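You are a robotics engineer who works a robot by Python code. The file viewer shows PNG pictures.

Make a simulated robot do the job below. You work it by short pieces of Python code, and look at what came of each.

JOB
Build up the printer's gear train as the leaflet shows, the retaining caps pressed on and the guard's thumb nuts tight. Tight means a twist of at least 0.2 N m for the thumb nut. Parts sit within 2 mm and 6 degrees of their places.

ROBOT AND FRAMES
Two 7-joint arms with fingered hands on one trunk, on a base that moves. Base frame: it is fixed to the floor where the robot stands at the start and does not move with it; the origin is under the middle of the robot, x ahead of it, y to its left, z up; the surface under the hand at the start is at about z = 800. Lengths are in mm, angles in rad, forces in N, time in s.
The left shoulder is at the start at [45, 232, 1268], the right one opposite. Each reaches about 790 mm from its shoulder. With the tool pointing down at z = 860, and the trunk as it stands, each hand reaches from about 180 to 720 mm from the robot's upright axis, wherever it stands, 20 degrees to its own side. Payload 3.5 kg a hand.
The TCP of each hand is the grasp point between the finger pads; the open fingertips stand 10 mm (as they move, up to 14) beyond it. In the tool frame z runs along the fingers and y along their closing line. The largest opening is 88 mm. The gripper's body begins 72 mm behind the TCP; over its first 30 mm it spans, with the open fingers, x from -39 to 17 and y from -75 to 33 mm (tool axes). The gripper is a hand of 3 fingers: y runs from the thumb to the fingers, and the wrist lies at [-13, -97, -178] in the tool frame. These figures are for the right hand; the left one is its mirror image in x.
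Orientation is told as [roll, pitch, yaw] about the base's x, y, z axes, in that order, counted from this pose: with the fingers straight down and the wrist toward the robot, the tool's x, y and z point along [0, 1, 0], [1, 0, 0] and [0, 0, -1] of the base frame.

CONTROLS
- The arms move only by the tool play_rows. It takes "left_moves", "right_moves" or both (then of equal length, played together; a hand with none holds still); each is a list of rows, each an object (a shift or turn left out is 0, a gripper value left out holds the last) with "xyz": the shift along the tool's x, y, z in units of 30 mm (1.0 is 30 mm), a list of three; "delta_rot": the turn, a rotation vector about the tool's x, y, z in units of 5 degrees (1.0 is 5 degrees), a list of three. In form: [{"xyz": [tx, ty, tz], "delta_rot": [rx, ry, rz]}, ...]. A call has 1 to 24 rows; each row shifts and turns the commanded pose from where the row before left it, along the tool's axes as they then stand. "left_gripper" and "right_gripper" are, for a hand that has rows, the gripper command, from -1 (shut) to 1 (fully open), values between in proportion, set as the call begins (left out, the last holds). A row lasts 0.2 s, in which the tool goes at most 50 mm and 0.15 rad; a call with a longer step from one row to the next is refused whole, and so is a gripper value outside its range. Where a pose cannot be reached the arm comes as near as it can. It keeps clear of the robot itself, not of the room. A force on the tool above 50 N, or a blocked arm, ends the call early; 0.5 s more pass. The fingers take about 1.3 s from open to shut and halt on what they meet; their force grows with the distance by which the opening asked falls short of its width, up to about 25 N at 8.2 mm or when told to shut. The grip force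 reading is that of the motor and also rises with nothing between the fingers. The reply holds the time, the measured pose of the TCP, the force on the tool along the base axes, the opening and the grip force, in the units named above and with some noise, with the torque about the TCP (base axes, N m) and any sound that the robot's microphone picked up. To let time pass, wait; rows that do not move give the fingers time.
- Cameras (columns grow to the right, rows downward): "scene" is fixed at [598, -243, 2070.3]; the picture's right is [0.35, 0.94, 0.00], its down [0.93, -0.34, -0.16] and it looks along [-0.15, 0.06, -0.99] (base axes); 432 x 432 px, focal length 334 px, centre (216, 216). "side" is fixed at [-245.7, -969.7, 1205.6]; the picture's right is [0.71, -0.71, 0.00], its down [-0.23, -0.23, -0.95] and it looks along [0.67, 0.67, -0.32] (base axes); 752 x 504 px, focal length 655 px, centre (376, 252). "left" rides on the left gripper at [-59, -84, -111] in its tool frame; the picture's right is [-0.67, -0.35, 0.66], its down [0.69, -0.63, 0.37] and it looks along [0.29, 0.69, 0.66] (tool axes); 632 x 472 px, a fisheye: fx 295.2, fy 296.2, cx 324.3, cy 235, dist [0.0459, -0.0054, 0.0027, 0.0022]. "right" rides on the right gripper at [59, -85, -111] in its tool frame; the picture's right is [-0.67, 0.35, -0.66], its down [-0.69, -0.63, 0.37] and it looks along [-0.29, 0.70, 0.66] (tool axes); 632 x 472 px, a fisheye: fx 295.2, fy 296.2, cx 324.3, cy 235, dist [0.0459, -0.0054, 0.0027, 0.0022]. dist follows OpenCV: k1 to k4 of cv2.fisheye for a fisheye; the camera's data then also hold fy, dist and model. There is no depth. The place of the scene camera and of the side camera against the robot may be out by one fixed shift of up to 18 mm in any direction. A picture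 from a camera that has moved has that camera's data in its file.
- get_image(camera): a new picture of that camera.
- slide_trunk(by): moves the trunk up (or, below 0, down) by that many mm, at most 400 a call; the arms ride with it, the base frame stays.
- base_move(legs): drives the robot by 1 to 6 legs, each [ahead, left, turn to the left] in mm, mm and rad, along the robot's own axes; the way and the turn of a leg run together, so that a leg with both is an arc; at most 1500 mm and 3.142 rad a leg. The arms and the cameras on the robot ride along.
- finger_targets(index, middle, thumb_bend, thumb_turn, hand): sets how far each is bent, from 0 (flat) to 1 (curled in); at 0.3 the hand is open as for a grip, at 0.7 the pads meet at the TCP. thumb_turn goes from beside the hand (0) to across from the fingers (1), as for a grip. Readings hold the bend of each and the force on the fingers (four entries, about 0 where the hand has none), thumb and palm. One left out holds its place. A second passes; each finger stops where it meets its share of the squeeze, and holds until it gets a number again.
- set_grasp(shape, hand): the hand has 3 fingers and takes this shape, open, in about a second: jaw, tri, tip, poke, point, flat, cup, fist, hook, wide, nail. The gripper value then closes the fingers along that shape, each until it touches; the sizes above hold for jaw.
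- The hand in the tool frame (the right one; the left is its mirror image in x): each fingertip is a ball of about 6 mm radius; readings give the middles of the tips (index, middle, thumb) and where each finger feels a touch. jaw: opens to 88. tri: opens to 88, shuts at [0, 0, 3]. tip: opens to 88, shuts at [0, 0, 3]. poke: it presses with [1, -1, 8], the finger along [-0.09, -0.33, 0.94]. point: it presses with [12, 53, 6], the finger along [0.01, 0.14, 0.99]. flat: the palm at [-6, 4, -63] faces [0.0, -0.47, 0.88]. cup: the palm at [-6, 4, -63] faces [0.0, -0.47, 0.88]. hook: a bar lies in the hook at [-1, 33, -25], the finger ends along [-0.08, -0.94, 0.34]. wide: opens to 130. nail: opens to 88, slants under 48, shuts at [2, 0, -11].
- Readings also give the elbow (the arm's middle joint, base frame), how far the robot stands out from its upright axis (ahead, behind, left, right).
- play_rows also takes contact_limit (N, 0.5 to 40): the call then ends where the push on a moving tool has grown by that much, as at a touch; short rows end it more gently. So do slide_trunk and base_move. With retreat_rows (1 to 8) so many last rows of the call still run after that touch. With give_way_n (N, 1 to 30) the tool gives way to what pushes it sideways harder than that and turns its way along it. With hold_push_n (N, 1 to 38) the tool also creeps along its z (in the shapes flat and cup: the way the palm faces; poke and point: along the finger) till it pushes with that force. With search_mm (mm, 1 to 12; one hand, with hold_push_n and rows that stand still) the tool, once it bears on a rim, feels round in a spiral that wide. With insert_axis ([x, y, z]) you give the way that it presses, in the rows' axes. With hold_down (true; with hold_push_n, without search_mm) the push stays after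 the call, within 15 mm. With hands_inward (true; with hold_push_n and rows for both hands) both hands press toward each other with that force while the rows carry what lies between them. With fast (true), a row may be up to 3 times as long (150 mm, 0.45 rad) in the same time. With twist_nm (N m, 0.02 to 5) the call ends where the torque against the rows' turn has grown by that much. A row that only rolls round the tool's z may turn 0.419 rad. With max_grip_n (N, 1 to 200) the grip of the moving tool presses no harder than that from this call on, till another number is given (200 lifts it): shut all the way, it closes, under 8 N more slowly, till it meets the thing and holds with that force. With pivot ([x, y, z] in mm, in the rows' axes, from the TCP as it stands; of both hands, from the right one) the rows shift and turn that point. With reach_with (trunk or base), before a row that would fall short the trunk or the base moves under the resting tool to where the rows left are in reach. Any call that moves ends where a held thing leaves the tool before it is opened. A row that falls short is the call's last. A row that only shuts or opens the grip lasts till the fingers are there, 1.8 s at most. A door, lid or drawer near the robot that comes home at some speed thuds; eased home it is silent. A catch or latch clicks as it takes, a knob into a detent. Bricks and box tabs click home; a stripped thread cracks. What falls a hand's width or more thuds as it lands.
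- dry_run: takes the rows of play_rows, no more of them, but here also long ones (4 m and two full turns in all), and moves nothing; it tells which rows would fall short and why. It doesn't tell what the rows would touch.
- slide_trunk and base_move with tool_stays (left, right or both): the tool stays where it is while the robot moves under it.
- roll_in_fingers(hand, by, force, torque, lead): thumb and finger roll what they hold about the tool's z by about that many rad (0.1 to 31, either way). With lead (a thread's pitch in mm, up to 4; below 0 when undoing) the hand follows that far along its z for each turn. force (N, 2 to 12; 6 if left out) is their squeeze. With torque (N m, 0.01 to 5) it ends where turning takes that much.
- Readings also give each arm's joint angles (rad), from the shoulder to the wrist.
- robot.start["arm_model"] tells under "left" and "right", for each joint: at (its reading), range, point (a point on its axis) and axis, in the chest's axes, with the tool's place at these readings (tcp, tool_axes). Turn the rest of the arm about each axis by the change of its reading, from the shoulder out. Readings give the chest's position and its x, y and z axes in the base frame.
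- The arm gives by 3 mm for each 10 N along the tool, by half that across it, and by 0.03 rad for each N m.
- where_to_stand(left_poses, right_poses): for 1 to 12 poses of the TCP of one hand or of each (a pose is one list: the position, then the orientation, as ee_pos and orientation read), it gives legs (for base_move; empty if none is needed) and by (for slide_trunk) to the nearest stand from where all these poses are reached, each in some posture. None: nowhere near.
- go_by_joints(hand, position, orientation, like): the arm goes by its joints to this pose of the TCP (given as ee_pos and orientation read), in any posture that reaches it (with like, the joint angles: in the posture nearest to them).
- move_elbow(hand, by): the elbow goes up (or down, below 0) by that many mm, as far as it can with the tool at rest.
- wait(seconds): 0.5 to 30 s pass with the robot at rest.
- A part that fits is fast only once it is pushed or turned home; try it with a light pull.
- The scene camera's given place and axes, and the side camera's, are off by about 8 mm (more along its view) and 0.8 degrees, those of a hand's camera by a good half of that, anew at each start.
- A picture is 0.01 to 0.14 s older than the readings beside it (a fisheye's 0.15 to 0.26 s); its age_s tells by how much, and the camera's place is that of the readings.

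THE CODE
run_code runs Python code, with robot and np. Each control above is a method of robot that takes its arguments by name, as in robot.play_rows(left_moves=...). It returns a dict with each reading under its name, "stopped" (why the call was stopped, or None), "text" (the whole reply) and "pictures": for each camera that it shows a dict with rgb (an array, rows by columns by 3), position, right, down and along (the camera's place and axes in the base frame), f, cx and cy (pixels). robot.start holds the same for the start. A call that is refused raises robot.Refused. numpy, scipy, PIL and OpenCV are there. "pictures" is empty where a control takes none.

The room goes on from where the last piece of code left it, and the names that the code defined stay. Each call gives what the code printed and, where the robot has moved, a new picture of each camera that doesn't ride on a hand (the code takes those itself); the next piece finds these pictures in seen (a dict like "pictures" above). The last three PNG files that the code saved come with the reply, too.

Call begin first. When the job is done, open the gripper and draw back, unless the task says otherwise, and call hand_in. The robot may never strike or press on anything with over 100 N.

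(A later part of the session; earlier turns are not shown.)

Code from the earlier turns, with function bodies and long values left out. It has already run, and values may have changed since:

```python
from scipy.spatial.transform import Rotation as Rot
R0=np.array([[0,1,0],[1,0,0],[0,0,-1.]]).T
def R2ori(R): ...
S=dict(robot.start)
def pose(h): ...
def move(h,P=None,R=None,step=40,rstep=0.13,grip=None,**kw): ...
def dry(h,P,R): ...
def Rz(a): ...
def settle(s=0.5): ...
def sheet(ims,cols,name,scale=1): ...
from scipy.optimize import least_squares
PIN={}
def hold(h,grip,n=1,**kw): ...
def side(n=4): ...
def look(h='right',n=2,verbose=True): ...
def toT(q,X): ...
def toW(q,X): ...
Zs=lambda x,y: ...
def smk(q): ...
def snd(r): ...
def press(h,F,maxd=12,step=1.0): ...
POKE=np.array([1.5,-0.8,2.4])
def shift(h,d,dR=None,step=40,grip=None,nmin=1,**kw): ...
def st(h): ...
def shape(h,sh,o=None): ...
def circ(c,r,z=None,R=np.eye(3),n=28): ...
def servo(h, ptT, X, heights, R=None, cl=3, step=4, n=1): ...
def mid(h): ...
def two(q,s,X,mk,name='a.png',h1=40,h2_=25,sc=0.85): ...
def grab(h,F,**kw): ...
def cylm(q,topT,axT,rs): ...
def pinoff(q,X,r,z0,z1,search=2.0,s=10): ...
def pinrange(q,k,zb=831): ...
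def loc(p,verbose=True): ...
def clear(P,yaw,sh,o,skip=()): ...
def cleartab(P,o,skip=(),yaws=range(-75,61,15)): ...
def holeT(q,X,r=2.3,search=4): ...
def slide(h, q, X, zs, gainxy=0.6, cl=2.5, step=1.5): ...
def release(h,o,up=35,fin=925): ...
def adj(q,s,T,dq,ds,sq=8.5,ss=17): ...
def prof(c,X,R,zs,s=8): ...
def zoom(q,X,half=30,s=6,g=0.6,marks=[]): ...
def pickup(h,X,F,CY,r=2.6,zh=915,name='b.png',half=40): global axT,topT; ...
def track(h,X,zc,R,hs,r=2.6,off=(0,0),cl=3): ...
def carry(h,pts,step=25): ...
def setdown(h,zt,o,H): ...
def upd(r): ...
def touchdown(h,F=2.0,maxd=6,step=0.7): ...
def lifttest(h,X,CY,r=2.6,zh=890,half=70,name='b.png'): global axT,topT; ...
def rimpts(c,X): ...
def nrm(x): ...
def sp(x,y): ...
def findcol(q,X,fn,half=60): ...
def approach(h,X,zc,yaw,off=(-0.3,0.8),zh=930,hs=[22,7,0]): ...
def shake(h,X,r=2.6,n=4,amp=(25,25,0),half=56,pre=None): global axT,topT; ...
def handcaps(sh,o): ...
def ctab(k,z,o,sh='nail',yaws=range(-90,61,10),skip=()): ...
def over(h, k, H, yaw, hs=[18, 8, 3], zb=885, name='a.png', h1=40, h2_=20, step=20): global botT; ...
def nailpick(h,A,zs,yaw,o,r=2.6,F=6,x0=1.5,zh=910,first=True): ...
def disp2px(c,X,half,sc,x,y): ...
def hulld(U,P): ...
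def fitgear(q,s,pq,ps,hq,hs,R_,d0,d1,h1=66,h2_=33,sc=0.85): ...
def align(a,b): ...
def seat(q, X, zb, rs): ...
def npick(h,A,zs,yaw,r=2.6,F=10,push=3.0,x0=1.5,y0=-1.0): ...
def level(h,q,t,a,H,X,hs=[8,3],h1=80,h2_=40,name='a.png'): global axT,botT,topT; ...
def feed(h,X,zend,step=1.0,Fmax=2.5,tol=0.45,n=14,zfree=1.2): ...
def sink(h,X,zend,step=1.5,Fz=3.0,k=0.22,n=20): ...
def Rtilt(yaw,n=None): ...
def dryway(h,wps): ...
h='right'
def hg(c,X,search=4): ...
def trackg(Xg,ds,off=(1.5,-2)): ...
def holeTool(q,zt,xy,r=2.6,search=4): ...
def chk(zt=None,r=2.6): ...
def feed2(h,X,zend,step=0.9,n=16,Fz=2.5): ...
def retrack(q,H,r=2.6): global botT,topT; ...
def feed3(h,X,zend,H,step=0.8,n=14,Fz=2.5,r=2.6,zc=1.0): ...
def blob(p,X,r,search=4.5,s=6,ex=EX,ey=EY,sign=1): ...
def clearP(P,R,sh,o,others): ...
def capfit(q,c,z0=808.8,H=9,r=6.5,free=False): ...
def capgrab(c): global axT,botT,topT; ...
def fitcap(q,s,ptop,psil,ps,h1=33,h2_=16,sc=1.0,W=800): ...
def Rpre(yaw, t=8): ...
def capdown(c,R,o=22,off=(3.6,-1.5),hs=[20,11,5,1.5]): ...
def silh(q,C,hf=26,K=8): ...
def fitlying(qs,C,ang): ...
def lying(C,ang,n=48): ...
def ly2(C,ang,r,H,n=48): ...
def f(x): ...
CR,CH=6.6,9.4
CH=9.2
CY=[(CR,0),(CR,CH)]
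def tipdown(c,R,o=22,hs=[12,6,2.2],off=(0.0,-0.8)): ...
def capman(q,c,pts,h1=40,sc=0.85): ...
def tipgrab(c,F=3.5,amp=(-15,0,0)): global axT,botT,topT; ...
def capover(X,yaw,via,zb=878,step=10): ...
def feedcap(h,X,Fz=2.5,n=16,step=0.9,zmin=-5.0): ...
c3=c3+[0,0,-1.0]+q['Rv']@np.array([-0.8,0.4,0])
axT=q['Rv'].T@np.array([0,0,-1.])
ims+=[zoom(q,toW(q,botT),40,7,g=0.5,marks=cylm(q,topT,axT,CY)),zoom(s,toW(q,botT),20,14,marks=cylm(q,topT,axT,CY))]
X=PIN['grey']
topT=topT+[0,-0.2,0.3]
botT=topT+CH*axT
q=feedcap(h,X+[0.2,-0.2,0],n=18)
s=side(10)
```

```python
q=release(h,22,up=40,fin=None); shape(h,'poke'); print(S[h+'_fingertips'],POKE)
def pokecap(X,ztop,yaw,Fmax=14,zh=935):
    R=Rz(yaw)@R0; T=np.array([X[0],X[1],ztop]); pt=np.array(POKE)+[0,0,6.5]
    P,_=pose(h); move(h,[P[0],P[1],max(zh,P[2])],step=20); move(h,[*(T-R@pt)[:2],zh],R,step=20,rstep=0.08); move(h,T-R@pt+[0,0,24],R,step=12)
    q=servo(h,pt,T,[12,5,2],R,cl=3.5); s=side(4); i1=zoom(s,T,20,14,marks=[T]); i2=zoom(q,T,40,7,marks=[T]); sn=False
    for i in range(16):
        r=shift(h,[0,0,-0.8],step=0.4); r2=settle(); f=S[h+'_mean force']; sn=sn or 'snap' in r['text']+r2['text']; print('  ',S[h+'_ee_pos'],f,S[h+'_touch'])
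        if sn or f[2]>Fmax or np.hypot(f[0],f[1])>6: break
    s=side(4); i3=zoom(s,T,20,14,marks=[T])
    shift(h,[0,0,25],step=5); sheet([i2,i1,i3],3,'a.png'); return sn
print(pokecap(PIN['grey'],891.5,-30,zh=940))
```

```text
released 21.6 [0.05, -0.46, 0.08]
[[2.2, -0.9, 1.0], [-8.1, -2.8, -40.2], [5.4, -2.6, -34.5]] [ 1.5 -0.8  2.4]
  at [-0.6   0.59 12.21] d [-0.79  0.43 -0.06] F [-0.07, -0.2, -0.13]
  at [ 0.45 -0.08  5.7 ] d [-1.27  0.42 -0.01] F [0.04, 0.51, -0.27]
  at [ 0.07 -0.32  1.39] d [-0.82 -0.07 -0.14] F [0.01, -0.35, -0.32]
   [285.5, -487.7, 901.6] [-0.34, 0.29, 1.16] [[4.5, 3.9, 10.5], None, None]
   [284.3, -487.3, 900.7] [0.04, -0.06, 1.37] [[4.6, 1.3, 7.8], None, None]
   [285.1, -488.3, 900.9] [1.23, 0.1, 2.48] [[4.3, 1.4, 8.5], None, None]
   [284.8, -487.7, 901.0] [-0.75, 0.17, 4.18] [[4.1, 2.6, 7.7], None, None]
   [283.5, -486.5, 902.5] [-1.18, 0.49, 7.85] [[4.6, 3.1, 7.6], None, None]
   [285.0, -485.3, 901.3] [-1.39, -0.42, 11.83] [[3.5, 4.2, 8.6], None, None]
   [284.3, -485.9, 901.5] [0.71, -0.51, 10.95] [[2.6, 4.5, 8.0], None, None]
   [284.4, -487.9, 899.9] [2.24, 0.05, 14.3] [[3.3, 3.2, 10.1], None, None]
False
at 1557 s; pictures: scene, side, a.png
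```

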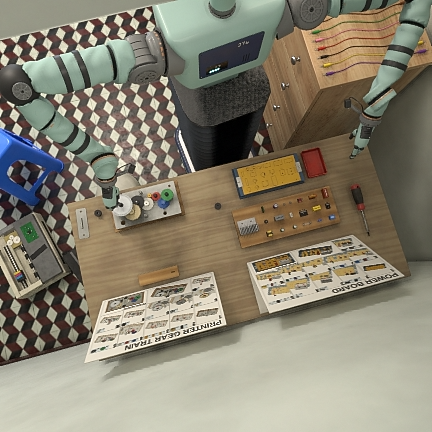

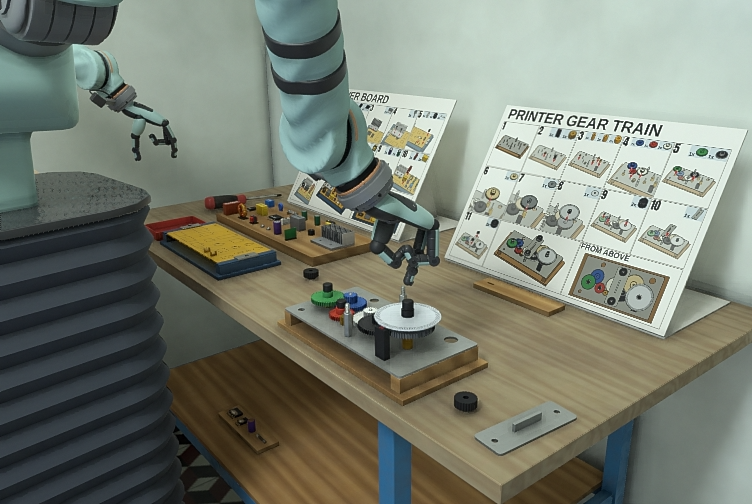

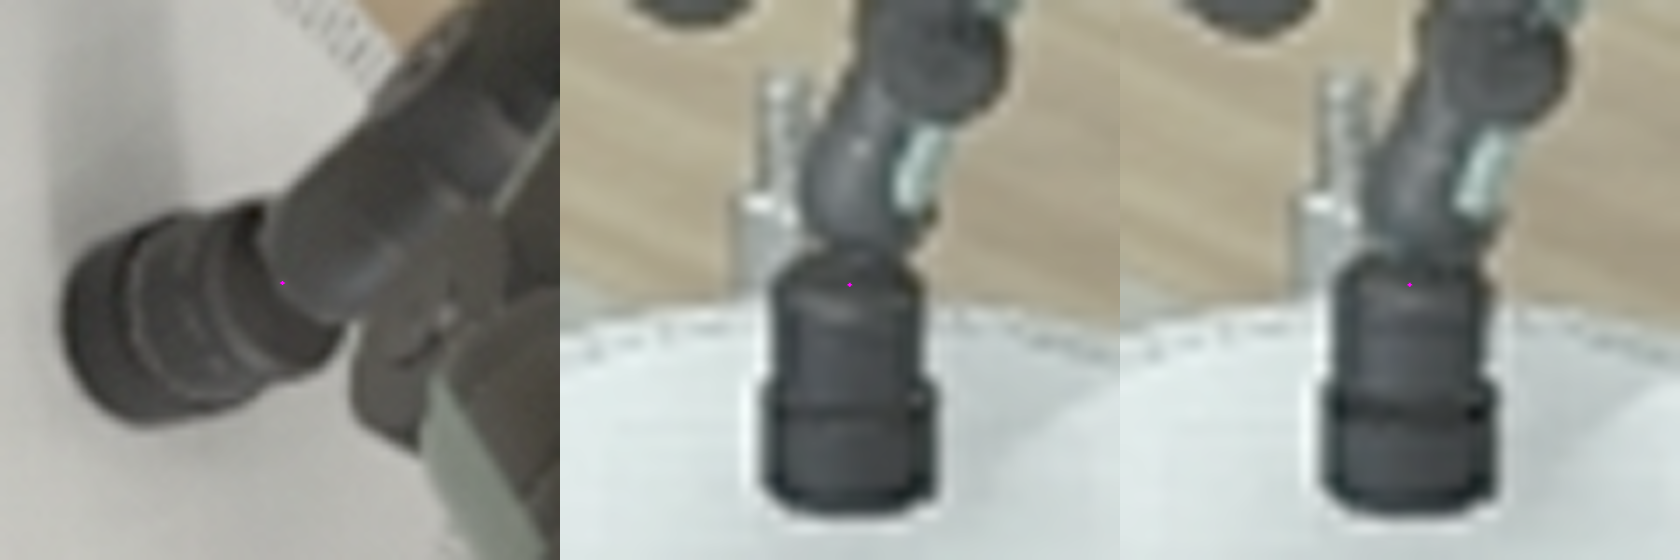

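```python
def pokecap(X,ztop,yaw,Fmax=14,zh=935,pt=(3.6,2.8,9.6),st=0.8):
    R=Rz(yaw)@R0; T=np.array([X[0],X[1],ztop]); pt=np.array(pt)
    P,_=pose(h)
    if np.linalg.norm(P[:2]-T[:2])>15:
        move(h,[P[0],P[1],max(zh,P[2])],step=20); move(h,[*(T-R@pt)[:2],zh],R,step=20,rstep=0.08); move(h,T-R@pt+[0,0,24],R,step=12)
    q=servo(h,pt,T,[12,5,2],R,cl=3.5); s=side(4); i1=zoom(s,T,20,14,marks=[T]); i2=zoom(q,T,40,7,marks=[T]); sn=False
    for i in range(22):
        r=shift(h,[0,0,-st],step=st/2); r2=settle(); f=S[h+'_mean force']; sn=sn or 'snap' in r['text']+r2['text']; print('  ',S[h+'_ee_pos'],f,S[h+'_touch'][0] if S[h+'_touch'] else None)
        if sn or f[2]>Fmax or np.hypot(f[0],f[1])>7: break
    s=side(4); i3=zoom(s,T,20,14,marks=[T])
    shift(h,[0,0,28],step=5); sheet([i2,i1,i3],3,'a.png'); return sn
print(pokecap(PIN['grey'],892,-30,Fmax=25,zh=940))
```

```text
at [ 0.49  0.6  11.56] d [-0.86  0.32 -0.18] F [-0.19, 0.39, 0.16]
  at [-0.19 -1.46  4.85] d [-0.43  0.16  0.47] F [0.29, 0.09, -0.15]
  at [-0.54  0.45  3.03] d [-0.8  -0.12  0.1 ] F [0.1, -0.13, -0.11]
   [279.6, -487.3, 902.2] [-0.06, -0.11, -0.26] None
   [280.5, -487.1, 901.9] [-0.15, -0.2, 0.59] None
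   [280.0, -487.2, 901.2] [-0.2, 0.18, 0.85] [4.2, 2.2, 10.0]
   [279.9, -487.1, 901.2] [-0.27, 0.44, 1.28] [4.0, 1.7, 9.3]
   [280.1, -486.2, 900.7] [0.19, -0.26, 2.8] [3.6, 1.4, 9.5]
   [280.7, -486.0, 901.1] [-1.91, 0.94, 1.65] [3.9, 3.2, 9.0]
   [280.2, -486.1, 901.3] [-0.06, 1.26, 5.31] [4.4, 3.1, 9.2]
   [280.4, -485.9, 901.1] [-0.38, 0.78, 10.87] [2.8, 3.0, 9.5]
   [280.3, -485.9, 900.9] [-0.9, 0.84, 9.66] [2.6, 2.3, 8.7]
   [280.7, -486.0, 901.1] [-0.88, -0.66, 12.82] [2.8, 2.6, 8.5]
   [280.5, -486.0, 901.0] [-1.21, -0.91, 15.19] [3.0, 2.9, 9.2]
   [282.4, -486.7, 900.3] [1.7, -2.14, 13.05] [3.5, -0.5, 6.5]
   [282.1, -486.3, 900.7] [0.9, -1.37, 15.9] [2.8, 1.0, 8.2]
   [281.7, -485.4, 899.8] [-0.58, -1.65, 17.51] [2.4, 1.2, 7.7]
   [280.1, -486.2, 900.8] [-1.96, -1.56, 21.71] [3.5, 2.3, 8.2]
   [280.8, -485.9, 900.9] [-0.94, -1.14, 25.02] [3.3, 2.4, 8.9]
False
at 1582 s; pictures: scene, side, a.png
```

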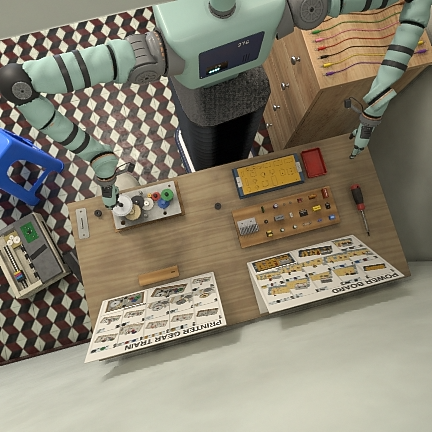

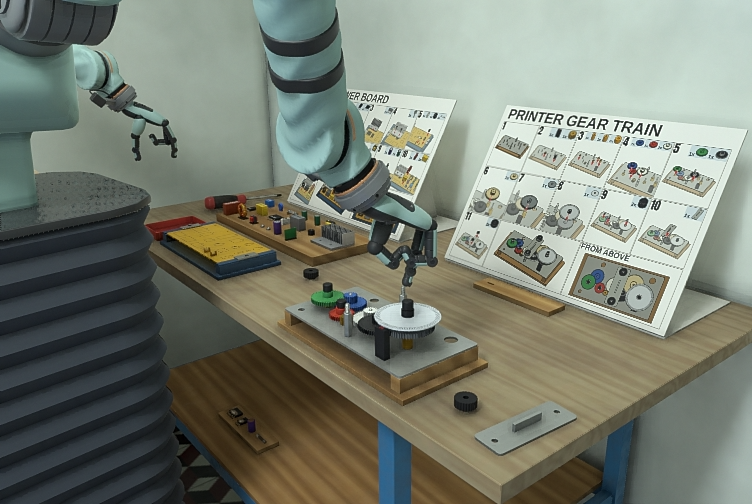

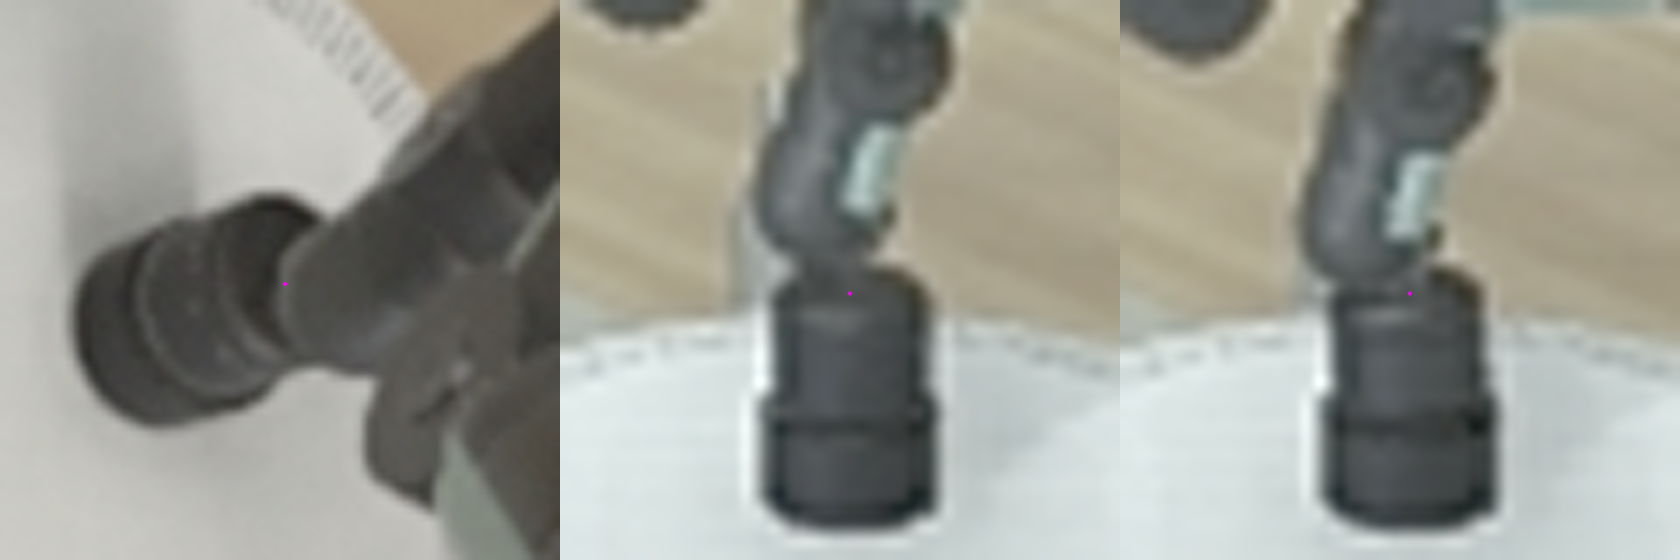

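```python
print(pokecap(PIN['green'],864.3,-20,Fmax=16,zh=935,pt=(2.6,1.0,9.6)))
```

```text
at [-0.3  -0.65 58.36] d [-0.6   0.86  0.13] F [0.25, 0.22, 0.4]
  at [-0.11 -1.05 57.94] d [-1.34  0.73  0.25] F [-0.03, -0.04, -0.21]
  at [-0.09 -1.07 57.94] d [-1.38  0.71  0.25] F [-0.11, -0.32, 0.06]
   [299.5, -323.7, 929.9] [0.24, 0.31, 0.26] None
   [299.0, -324.2, 929.2] [-0.34, -0.29, 0.15] None
   [298.9, -324.3, 930.4] [0.19, 0.47, -0.39] None
   [298.9, -324.3, 930.4] [-0.23, 0.09, -0.24] None
   [298.6, -324.5, 930.2] [-0.41, -0.2, -0.33] None
   [299.3, -325.0, 929.1] [0.12, 0.21, 0.17] None
   [298.8, -324.6, 928.6] [0.06, 0.22, 0.13] None
   [298.6, -325.8, 928.4] [0.45, 0.15, 0.0] None
   [299.3, -325.3, 929.3] [0.01, 0.45, 0.22] None
   [299.3, -325.2, 929.3] [-0.35, -0.22, 0.08] None
   [298.8, -326.3, 927.2] [-0.03, 0.29, -0.2] None
   [298.7, -326.8, 927.7] [0.01, 0.15, 0.18] None
   [298.7, -326.8, 927.7] [0.09, -0.14, 0.11] None
   [298.7, -326.8, 927.7] [-0.13, -0.31, 0.06] None
   [298.7, -326.8, 927.7] [0.46, 0.16, 0.12] None
   [298.4, -327.7, 927.0] [-0.07, -0.13, -0.12] None
   [298.3, -327.7, 927.0] [0.39, 0.11, 0.04] None
   [298.2, -328.1, 926.6] [0.28, 0.47, 0.09] None
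   [298.3, -328.1, 926.6] [-0.03, 0.32, 0.04] None
   [298.3, -328.1, 926.6] [0.14, 0.04, -0.14] None
   [298.8, -327.7, 925.1] [-0.1, -0.12, -0.06] None
   [298.6, -327.9, 925.0] [-0.19, -0.07, -0.18] None
False
at 1617 s; pictures: scene, side, a.png
```

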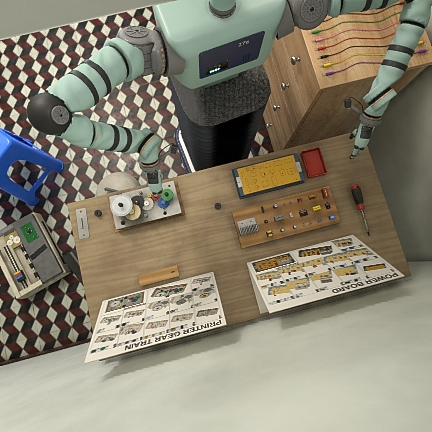

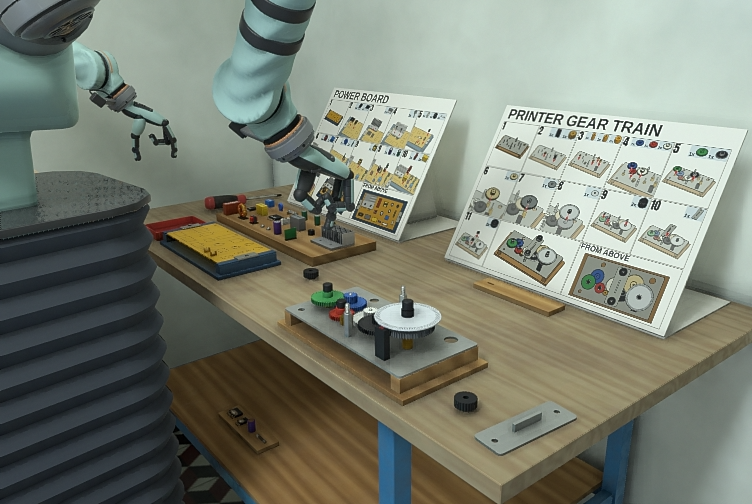

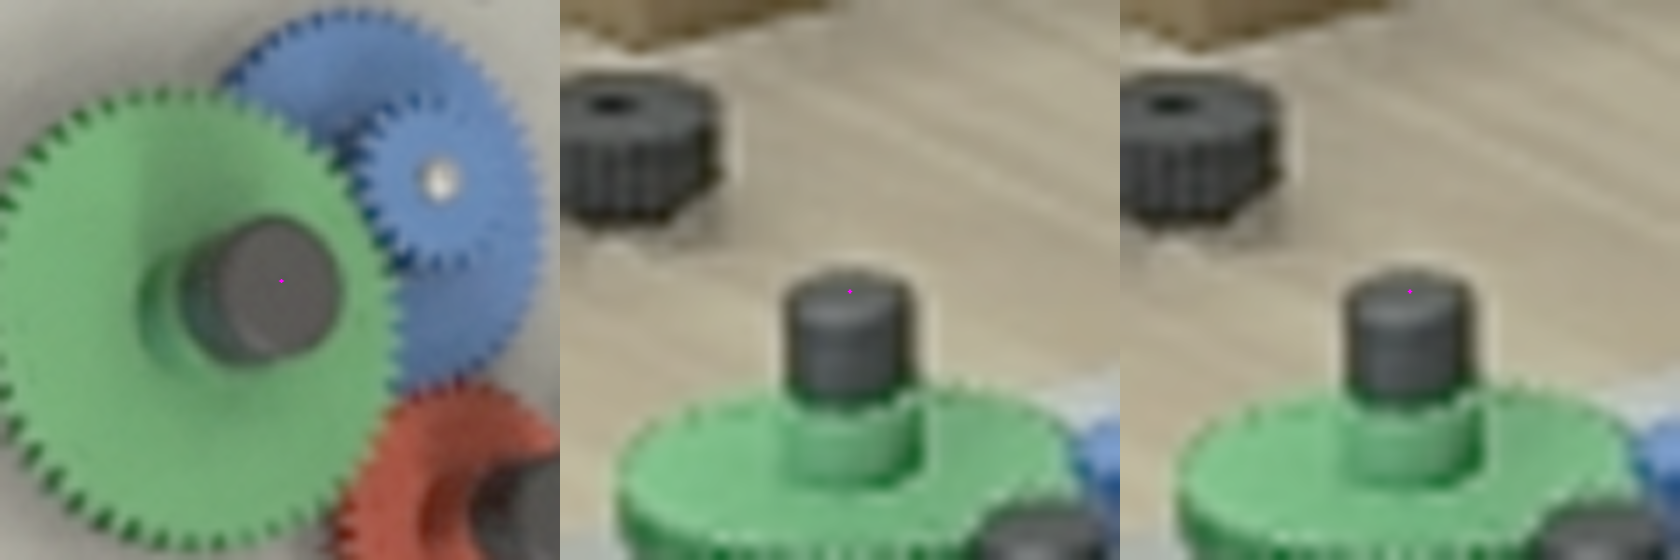

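```python
print(S['right_elbow'],S['right_joint angles']); print([ (np.round(j['range'],2)) for j in robot.start['arm_model']['right']['joints']] if 'joints' in robot.start['arm_model']['right'] else robot.start['arm_model']['right'])
print(dry(h,[298,-321,872],Rz(-20)@R0))
print(S['text'][:1800])
```

```text
[165.5, -468.2, 1369.4] [-1.108, 2.361, 0.422, 2.492, 0.611, -1.157, 2.662]
{'at': [0.07156, 2.54591, -0.64577, 2.32234, 0.54035, -0.0377, 1.78844], 'range': [[-1.15192, 2.96706], [-0.40143, 2.56563], [-2.56563, 2.56563], [0.03491, 2.51327], [-2.86234, 2.86234], [-2.86234, 2.86234], [-3.00197, 3.00197]], 'point': [[37.6, -171.4, 1.3], [39.0, -238.8, 1.5], [34.9, -289.4, 76.2], [49.1, -421.4, 242.4], [122.9, -439.9, 184.0], [247.0, -433.9, 34.5], [282.4, -434.0, -7.6]], 'axis': [[-0.0006, -0.955, 0.2968], [-0.9973, -0.0211, -0.0701], [-0.0462, -0.5604, 0.8269], [0.5549, 0.6739, 0.4878], [0.6384, 0.031, -0.7691], [0.969, 0.1871, 0.1616], [0.6439, -0.001, -0.7651]], 'slides': [False, False, False, False, False, False, False], 'tcp': [353.3, -421.4, -137.9], 'tool_axes': [[0.0001, 1.0, -0.0012], [0.9986, 0.0, 0.0538], [0.0538, -0.0012, -0.9985]]}
right hand would fall short: row 2, 3 (row 2: joint 1, 2 at its end (1 is at the shoulder); short by 28.0 mm and 0.0 rad; another posture of the arm reaches the last pose; with reach_with the robot looks for a place from which the rows are in reach)
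right fingertips at the last pose, as now bent (base frame): [[301.0, -320.0, 869.0], [293.0, -328.0, 912.0], [298.0, -316.0, 906.0]]
time: 1616.7
left_ee_pos: [400.3, 345.3, 948.9]
left_orientation: [0.001, -0.001, -0.437]
left_wrist_force: [-0.8, 1.0, 0.3]
left_moment: [-0.02, 0.01, 0.0]
left_opening: 60.8
left_grasp_force: 0.0
left_shape: tip
left_bend: [0.43, 0.93, 0.41, 1.0]
left_finger forces: [0.0, 0.0, 0.1, 0.1, 0.0, 0.0]
left_fingertips: [[0.1, 35.2, 2.8], [6.8, -3.3, -38.8], [0.0, -37.5, 2.6]]
left_joint angles: [0.838, 1.674, -1.299, 2.114, 1.145, -0.489, 0.698]
left_elbow: [112.7, 531.4, 1280.7]
right_ee_pos: [298.0, -328.0, 952.0]
right_orientation: [0.007, 0.017, -0.346]
right_wrist_force: [0.5, 0.3, -0.7]
right_moment: [-0.02, -0.01, 0.0]
right_opening: 0.0
right_grasp_force: 0.1
right_shape: poke
right_bend: [0.71, 0.93, 1.0, 1.0]
right_finger forces: [0.0, 0.0, 0.0, 0.1, 0.0, 0.1]
right_fingertips: [[1.7, 0.7, 2.1], [-8.1, -2.8, -40.2], [5.4, -2.6, -34.5]]
right_joint angles: [-1.108, 2.361, 0.422, 2.492, 0.611, -1.157, 2.662]
right_elbow: [165.5, -468.2, 1369.4]
right joints allow a turn about the tool's z of: [0.349, -2.443]
trunk travel left (down, up): [-319.0, 136.0]
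robot x, y, heading: [0.5, 1.3, -0.004]
stands out: [444.0, 230.0, 603.0, 550.0]
chest position: [-13.4, -0.2, 1243.3]
chest axes: [[0.9987, 0.0, -0.0513], [0.0, 1.0, -0.0002], [0.0513, 0.0002, 0.9987]]
stops so far: 2
at 1617 s; pictures: scene, side
```

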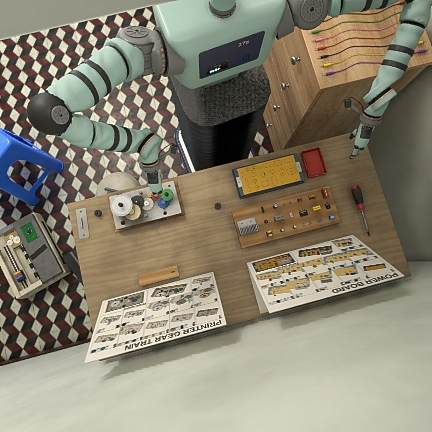

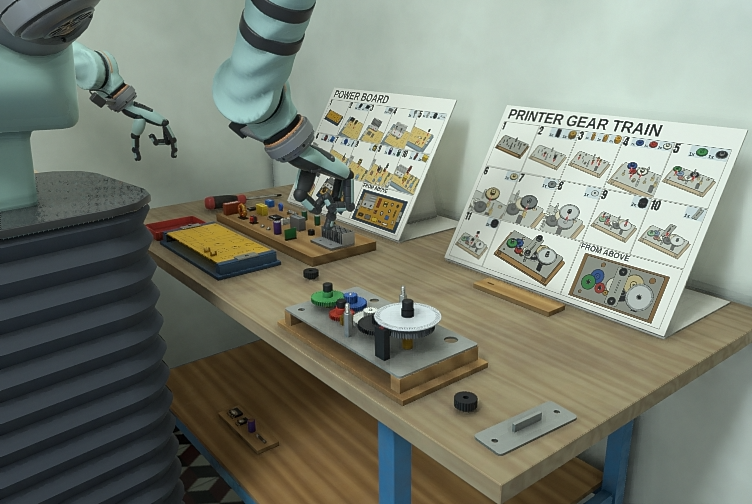

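```python
r=upd(robot.move_elbow(hand=h,by=-200)); print(r['stopped'],S['right_elbow'],S['right_joint angles'],S['right_ee_pos'])
print(dry(h,[298,-321,872],Rz(-20)@R0).split('\n')[0])
```

```text
None [155.6, -480.5, 1362.6] [-1.136, 2.332, 0.461, 2.494, 0.627, -1.169, 2.627] [298.2, -328.0, 952.1]
right hand would fall short: row 2, 3 (row 2: joint 1, 2 at its end (1 is at the shoulder); short by 28.0 mm and 0.0 rad; another posture of the arm reaches the last pose; with reach_with the robot looks for a place from which the rows are in reach)
at 1617 s; pictures: scene, side
```

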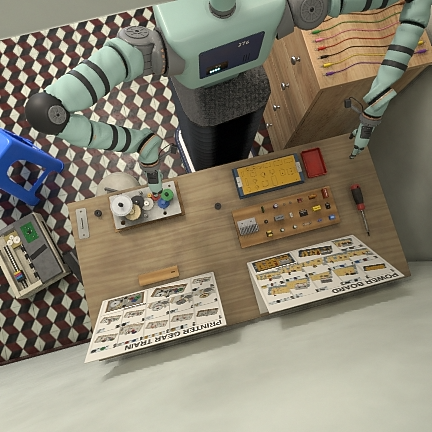

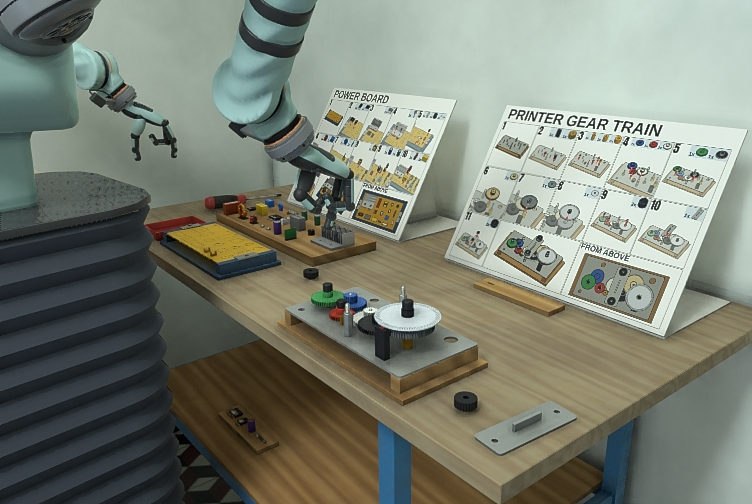

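```python
print(dryway(h,[([380,-450,950],Rz(-20)@R0),([480,-480,920],Rz(-10)@R0)]).split('\n')[0])
move(h,[380,-450,950],Rz(-20)@R0,step=20); print(S['right_elbow'],S['right_joint angles'])
move(h,[480,-480,920],Rz(-10)@R0,step=20); print(S['right_elbow'],S['right_joint angles'])
if S['right_elbow'][2]>1200:
    r=upd(robot.move_elbow(hand=h,by=1130-S['right_elbow'][2])); print(r['stopped'],S['right_elbow'],S['right_joint angles'])
print(dryway(h,[([400,-340,920],Rz(-10)@R0),([298,-321,910],Rz(-10)@R0),([298,-321,868],Rz(-10)@R0)]).split('\n')[0])
```

```text
right hand would fall short: row 20, 21, 22, 23, 24 (row 20: joint 1, 2 at its end (1 is at the shoulder); short by 7.0 mm and 0.017 rad; another posture of the arm reaches the last pose; with reach_with the robot looks for a place from which the rows are in reach)
[134.8, -485.8, 1368.7] [-0.986, 2.272, 0.258, 2.04, 0.536, -0.576, 2.238]
[201.2, -441.3, 1362.2] [-1.154, 2.555, 0.229, 1.738, -0.028, -0.307, 2.803]
None [202.8, -440.1, 1364.8] [-1.15, 2.555, 0.227, 1.74, -0.023, -0.309, 2.8]
right hand would fall short: row 6, 7, 8, 18, 19, 20, 21, 22, 23, 24 (row 6: joint 1, 2 at its end (1 is at the shoulder); short by 9.0 mm and 0.0 rad; another posture of the arm reaches the last pose; with reach_with the robot looks for a place from which the rows are in reach)
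at 1621 s; pictures: scene, side
```

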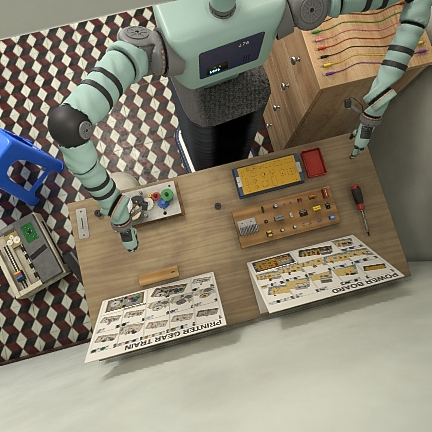

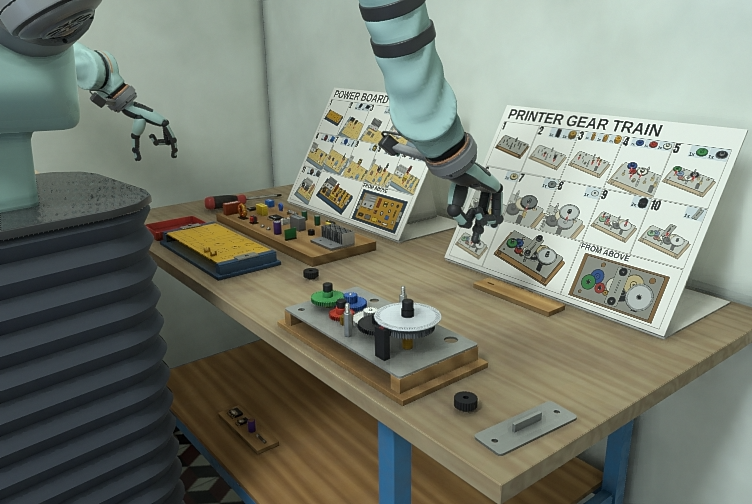

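```python
AM=robot.start['arm_model']['right']
def FK(j):
    Rm=np.eye(3); t=np.zeros(3); pts=[]
    for i in range(7):
        p=np.array(AM['point'][i]); a=np.array(AM['axis'][i]); pts.append(Rm@p+t)
        Ri=Rot.from_rotvec(a/np.linalg.norm(a)*(j[i]-AM['at'][i])).as_matrix(); t=t+Rm@(p-Ri@p); Rm=Rm@Ri
    Cx=np.array(S['chest axes']).T; c0=np.array(S['chest position'])
    return c0+Cx@(Rm@AM['tcp']+t),Cx@Rm@np.array(AM['tool_axes']).T,[c0+Cx@p for p in pts]
j0=np.array(S['right_joint angles']); P_,R_,pts=FK(j0); print(P_,S['right_ee_pos'],pts[3],S['right_elbow'])
Pt=np.array([380,-480,1000.]); Rt=Rz(-10)@R0
lo,hi=np.array(AM['range']).T
def IK(Pt,Rt,ze,j):
    def f(j):
        P,R,pts=FK(j); return np.r_[(P-Pt),100*Rot.from_matrix(R@Rt.T).as_rotvec(),0.2*(pts[3][2]-ze)]
    so=least_squares(f,j,bounds=(lo+0.02,hi-0.02)); return so.x,so.cost
j1,c_=IK(Pt,Rt,1180,np.array([1.0,1.4,-1.3,2.0,1.1,-0.4,0.8])); print(j1,c_,FK(j1)[2][3])
ja,c_=IK(Pt,Rt,1380,j0.clip(lo+0.03,hi-0.03)); print(ja,c_)
for a in np.linspace(0,1,7): P,R,pts=FK(ja*(1-a)+j1*a); print(P.round(0),R[:,2].round(2),pts[3].round(0))
```

```text
[ 436.6  -467.82  933.86] [438.8, -468.7, 931.4] [ 203.22 -438.03 1363.92] [202.8, -440.1, 1364.8]
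[-0.29  1.34  0.25  2.03  1.35 -1.2   0.9 ] 4.323675787173213e-26 [   1.03 -533.71 1180.  ]
[-1.13  1.91  0.68  1.96  1.2  -0.58  1.15] 44.23766779091659
[ 381. -480. 1000.] [-0.01 -0.   -1.  ] [  48. -524. 1334.]
[ 375. -503. 1013.] [ 0.01 -0.04 -1.  ] [  25. -530. 1321.]
[ 370. -517. 1019.] [ 0.02 -0.06 -1.  ] [   6. -535. 1301.]
[ 366. -522. 1019.] [ 0.02 -0.07 -1.  ] [  -7. -538. 1275.]
[ 366. -517. 1014.] [ 0.01 -0.05 -1.  ] [ -12. -539. 1246.]
[ 370. -503. 1007.] [ 0.01 -0.03 -1.  ] [ -10. -538. 1213.]
[ 380. -480. 1000.] [ 0.  0. -1.] [   1. -534. 1180.]
at 1621 s; pictures: none, as the robot has not moved
```

```python
move(h,Pt,Rt,step=20); print(S['right_ee_pos'],S['right_joint angles'])
jn=np.array(S['right_joint angles'])
print([FK(jn*(1-a)+j1*a)[0].round(0) for a in np.linspace(0,1,5)])
r=upd(robot.go_by_joints(hand=h,position=[float(v) for v in Pt],orientation=[float(v) for v in R2ori(Rt)],like=[float(v) for v in j1])); print(r['stopped'],S['right_ee_pos'],S['right_elbow'],S['right_joint angles'])
print(dryway(h,[([400,-340,920],Rz(-10)@R0),([298,-321,910],Rz(-10)@R0),([298,-321,868],Rz(-10)@R0)]).split('\n')[0])
```

```text
[380.9, -480.1, 999.3] [-0.578, 2.368, -0.206, 2.009, 0.044, -0.209, 2.454]
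[array([ 378., -479., 1002.]), array([ 413., -490., 1021.]), array([ 417., -507., 1028.]), array([ 402., -506., 1018.]), array([ 379., -479., 1003.])]
None [379.4, -480.9, 999.8] [0.7, -537.9, 1189.3] [-0.3, 1.354, 0.234, 2.028, 1.339, -1.171, 0.906]
every row is in reach
at 1624 s; pictures: scene, side
```

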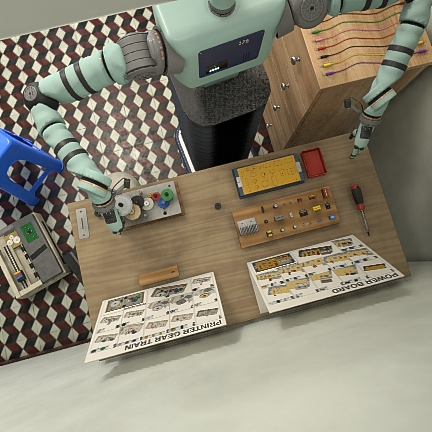

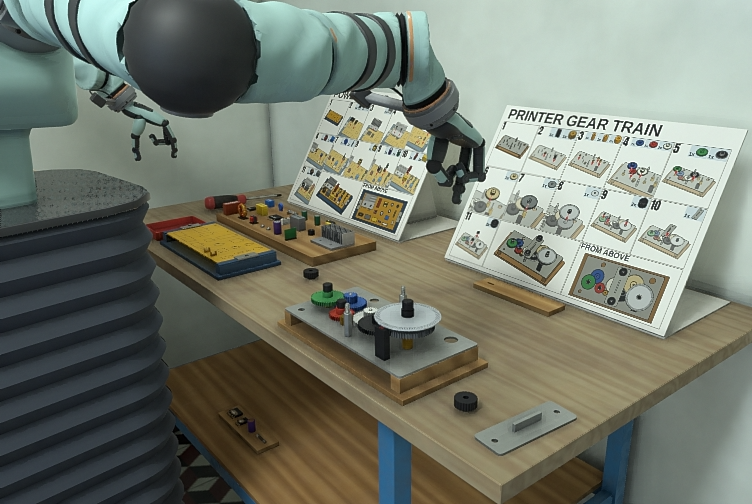

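```python
move(h,[390,-350,925],Rz(-15)@R0,step=25); print(S['right_elbow'])
print(pokecap(PIN['green'],864.3,-15,Fmax=16,zh=915,pt=(2.6,1.0,9.6))); print(S['right_elbow'])
```

```text
[57.3, -496.5, 1091.1]
  at [ 0.6  -0.49 12.33] d [-0.33  0.59 -0.2 ] F [-0.34, -0.05, -0.05]
  at [-0.16  0.    4.3 ] d [-0.29  0.25 -0.22] F [-0.02, -0.11, -0.08]
  at [-0.52 -0.37  1.96] d [-0.55  0.88 -0.26] F [0.29, 0.39, 0.4]
   [299.1, -322.0, 874.1] [0.23, -0.16, 0.33] None
   [299.1, -322.1, 874.1] [-0.25, 0.26, -0.08] None
   [299.1, -322.1, 874.1] [-0.14, -0.04, -0.07] None
   [299.1, -322.2, 872.8] [-0.07, 0.05, 0.62] None
   [300.3, -321.2, 873.1] [0.67, -0.01, 2.96] [4.2, 1.3, 9.6]
   [299.9, -321.0, 873.0] [-0.82, 0.28, 2.65] [3.7, 2.6, 8.5]
   [300.6, -320.9, 873.6] [0.18, 0.23, 7.83] [4.1, 3.7, 8.9]
   [300.3, -322.4, 872.9] [2.12, -0.76, 10.03] [4.0, 4.4, 9.5]
   [300.4, -322.5, 873.3] [2.47, -0.63, 8.31] [3.9, 2.9, 7.9]
   [299.7, -321.6, 873.1] [1.35, -1.28, 13.23] [4.3, 3.6, 9.2]
   [299.4, -321.4, 873.4] [1.38, -1.14, 13.84] [4.3, 5.0, 8.5]
   [299.8, -322.9, 872.3] [3.85, -0.08, 15.47] [3.1, 2.0, 8.9]
   [296.1, -322.0, 866.9] [-2.68, 0.22, 2.51] [2.9, -2.3, 3.2]
   [296.0, -320.4, 866.8] [-6.42, 2.3, 6.26] [4.0, -0.6, 3.4]
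   [295.2, -321.8, 866.5] [-1.94, 0.62, 6.38] [2.6, -2.1, 1.1]
   [297.1, -320.8, 865.6] [-1.34, -0.12, 4.22] [2.5, -2.9, 2.0]
   [298.0, -321.7, 864.9] [-1.89, 0.96, 3.6] [2.9, -2.6, 1.8]
   [296.9, -321.7, 862.9] [-1.92, 1.34, 5.77] [3.5, -2.7, 0.1]
   [297.4, -319.9, 862.2] [-2.69, 1.03, 3.8] [3.1, -2.9, -1.0]
   [297.4, -319.9, 862.2] [-2.62, 1.45, 3.95] [2.3, -2.8, -0.8]
   [297.4, -319.9, 861.9] [-2.71, 1.42, 5.64] [3.4, -3.4, -0.6]
   [295.9, -320.9, 861.5] [-2.93, 2.6, 6.46] [3.6, -3.1, -1.8]
False
[-20.1, -495.3, 1082.7]
at 1662 s; pictures: scene, side, a.png
```

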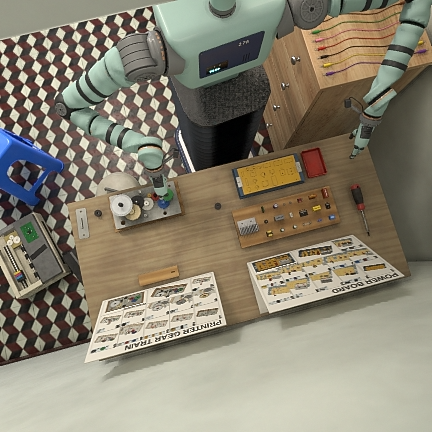

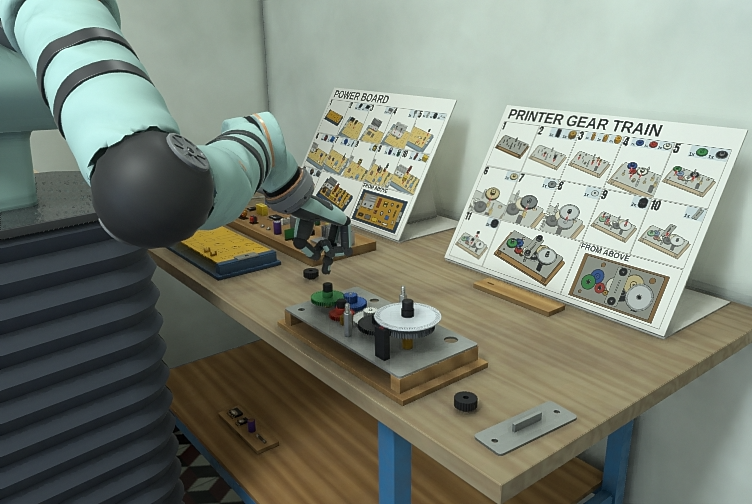

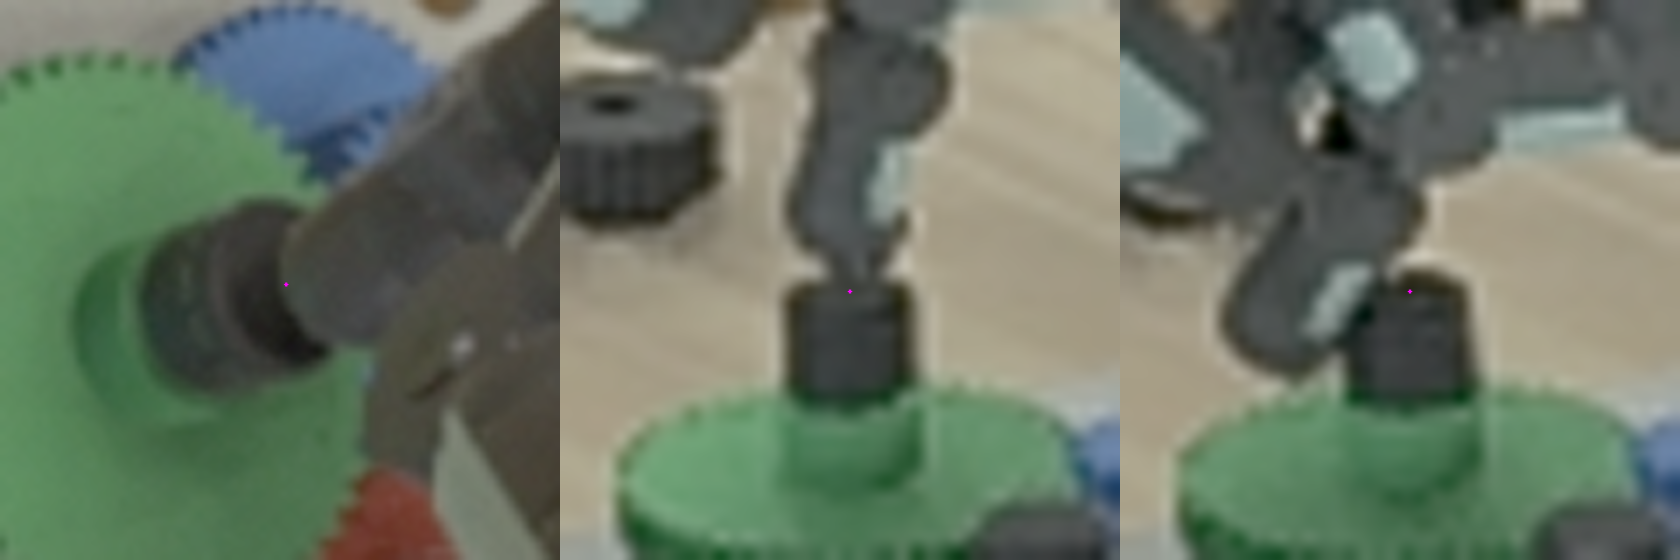

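```python
shift(h,[0,0,20]); shape(h,'tip',24); X=PIN['green']; R=Rz(-35)@R0
c=np.array([X[0],X[1],855.0])
move(h,[X[0],X[1],895],R,step=10,rstep=0.08); upd(robot.move_elbow(hand=h,by=50)); print(S['right_elbow'])
pt=np.array([0.2,-0.6,3.0]); tgt=c+[0,0,5.0]
q=servo(h,pt,tgt,[14,6,2,0.3],R,cl=3.5); q=look(h,3,False); s=side(8); print(toT(q,tgt))
two(q,s,c,seat(q,c,855,[(CR,0),(CR,CH)]),'a.png',40,16)
```

```text
[30.1, -498.0, 1077.8]
  at [-0.27 -0.47 14.23] d [-0.31  1.42 -0.12] F [-0.3, 0.07, 0.12]
  at [ 0.69 -0.09  4.35] d [-0.84  0.85  0.  ] F [-0.02, 0.13, 0.29]
  at [ 0.05 -0.48  3.23] d [-0.34  0.9  -0.19] F [0.23, -0.28, 0.01]
  at [-0.25 -0.14  0.21] d [-0.7   1.07 -0.27] F [0.23, -0.33, -0.19]
[ 0.46 -0.5   3.25]
at 1675 s; pictures: scene, side, a.png
```

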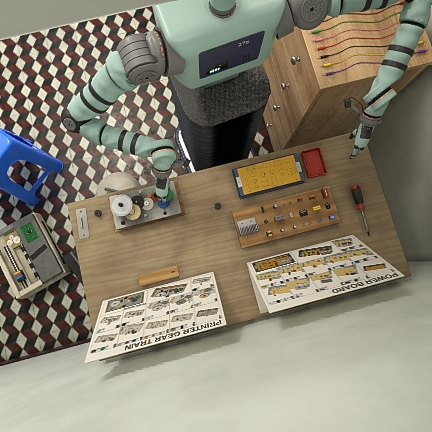

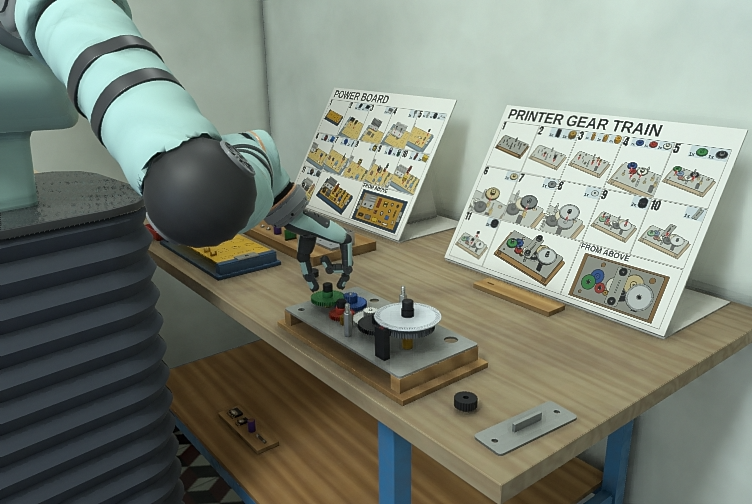

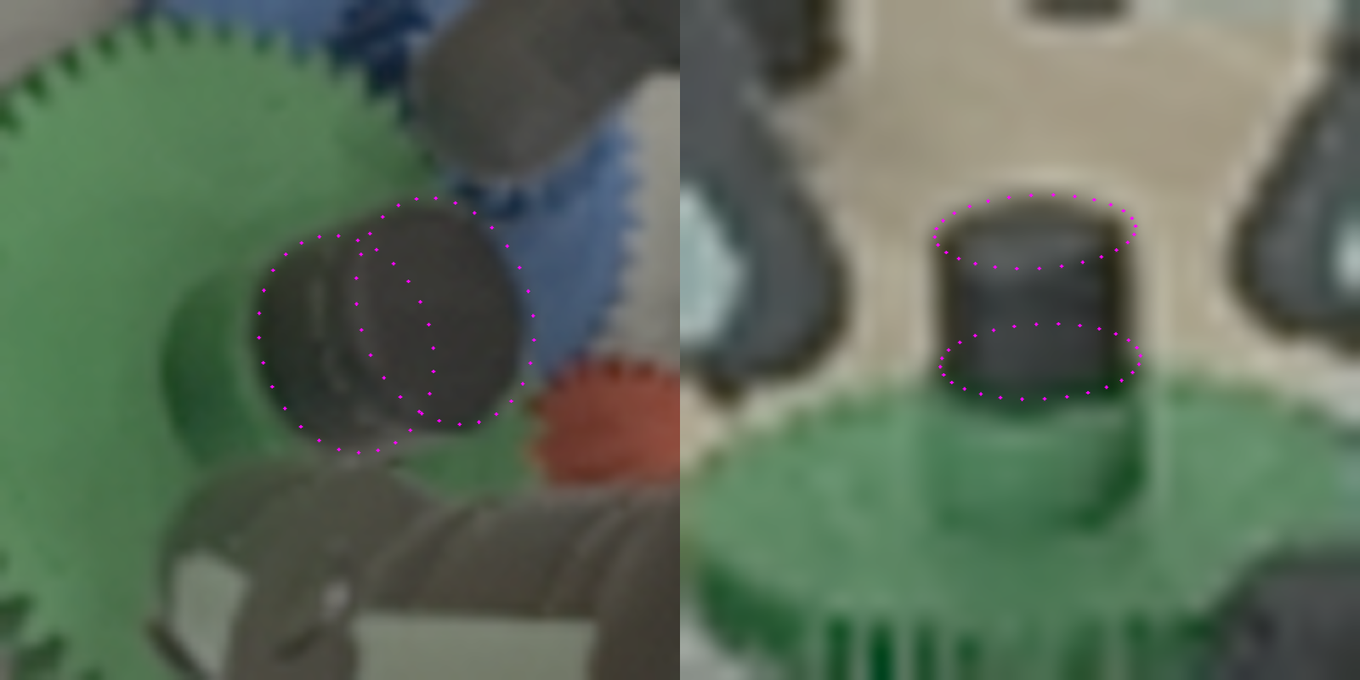

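```python
shift(h,[0,0,-0.5]); hold(h,-1,1,max_grip_n=5); settle(1.0); print(S[h+'_fingertips'],S[h+'_finger forces'],S[h+'_mean force'])
ims=[zoom(side(6),c,16,16)]
for i in range(4):
    shift(h,[0,0,0.8]); settle(); print(S[h+'_ee_pos'],S[h+'_mean force'],S[h+'_finger forces'])
    if S[h+'_mean force'][2]<-1.3: break
ims.append(zoom(side(6),c,16,16)); sheet(ims,2,'a.png')
```

```text
[[0.0, 11.4, 3.2], [-7.0, -2.3, -45.2], [0.3, -11.7, 3.1]] [2.9, 0.0, 0.0, 0.0, 3.8, 0.0] [-1.14, 0.69, 0.07]
[301.2, -320.3, 864.4] [-1.51, 0.19, 0.02] [2.9, 0.0, 0.0, 0.0, 3.8, 0.0]
[300.5, -319.4, 865.2] [-0.26, 0.06, 0.05] [3.3, 0.1, 0.1, 0.0, 3.6, 0.0]
[300.5, -319.4, 865.2] [-0.41, 0.04, -0.21] [3.3, 0.1, 0.1, 0.0, 3.6, 0.0]
[300.4, -319.4, 866.6] [0.05, -0.33, -0.16] [3.2, 0.0, 0.0, 0.0, 2.9, 0.1]
at 1682 s; pictures: scene, side, a.png
```

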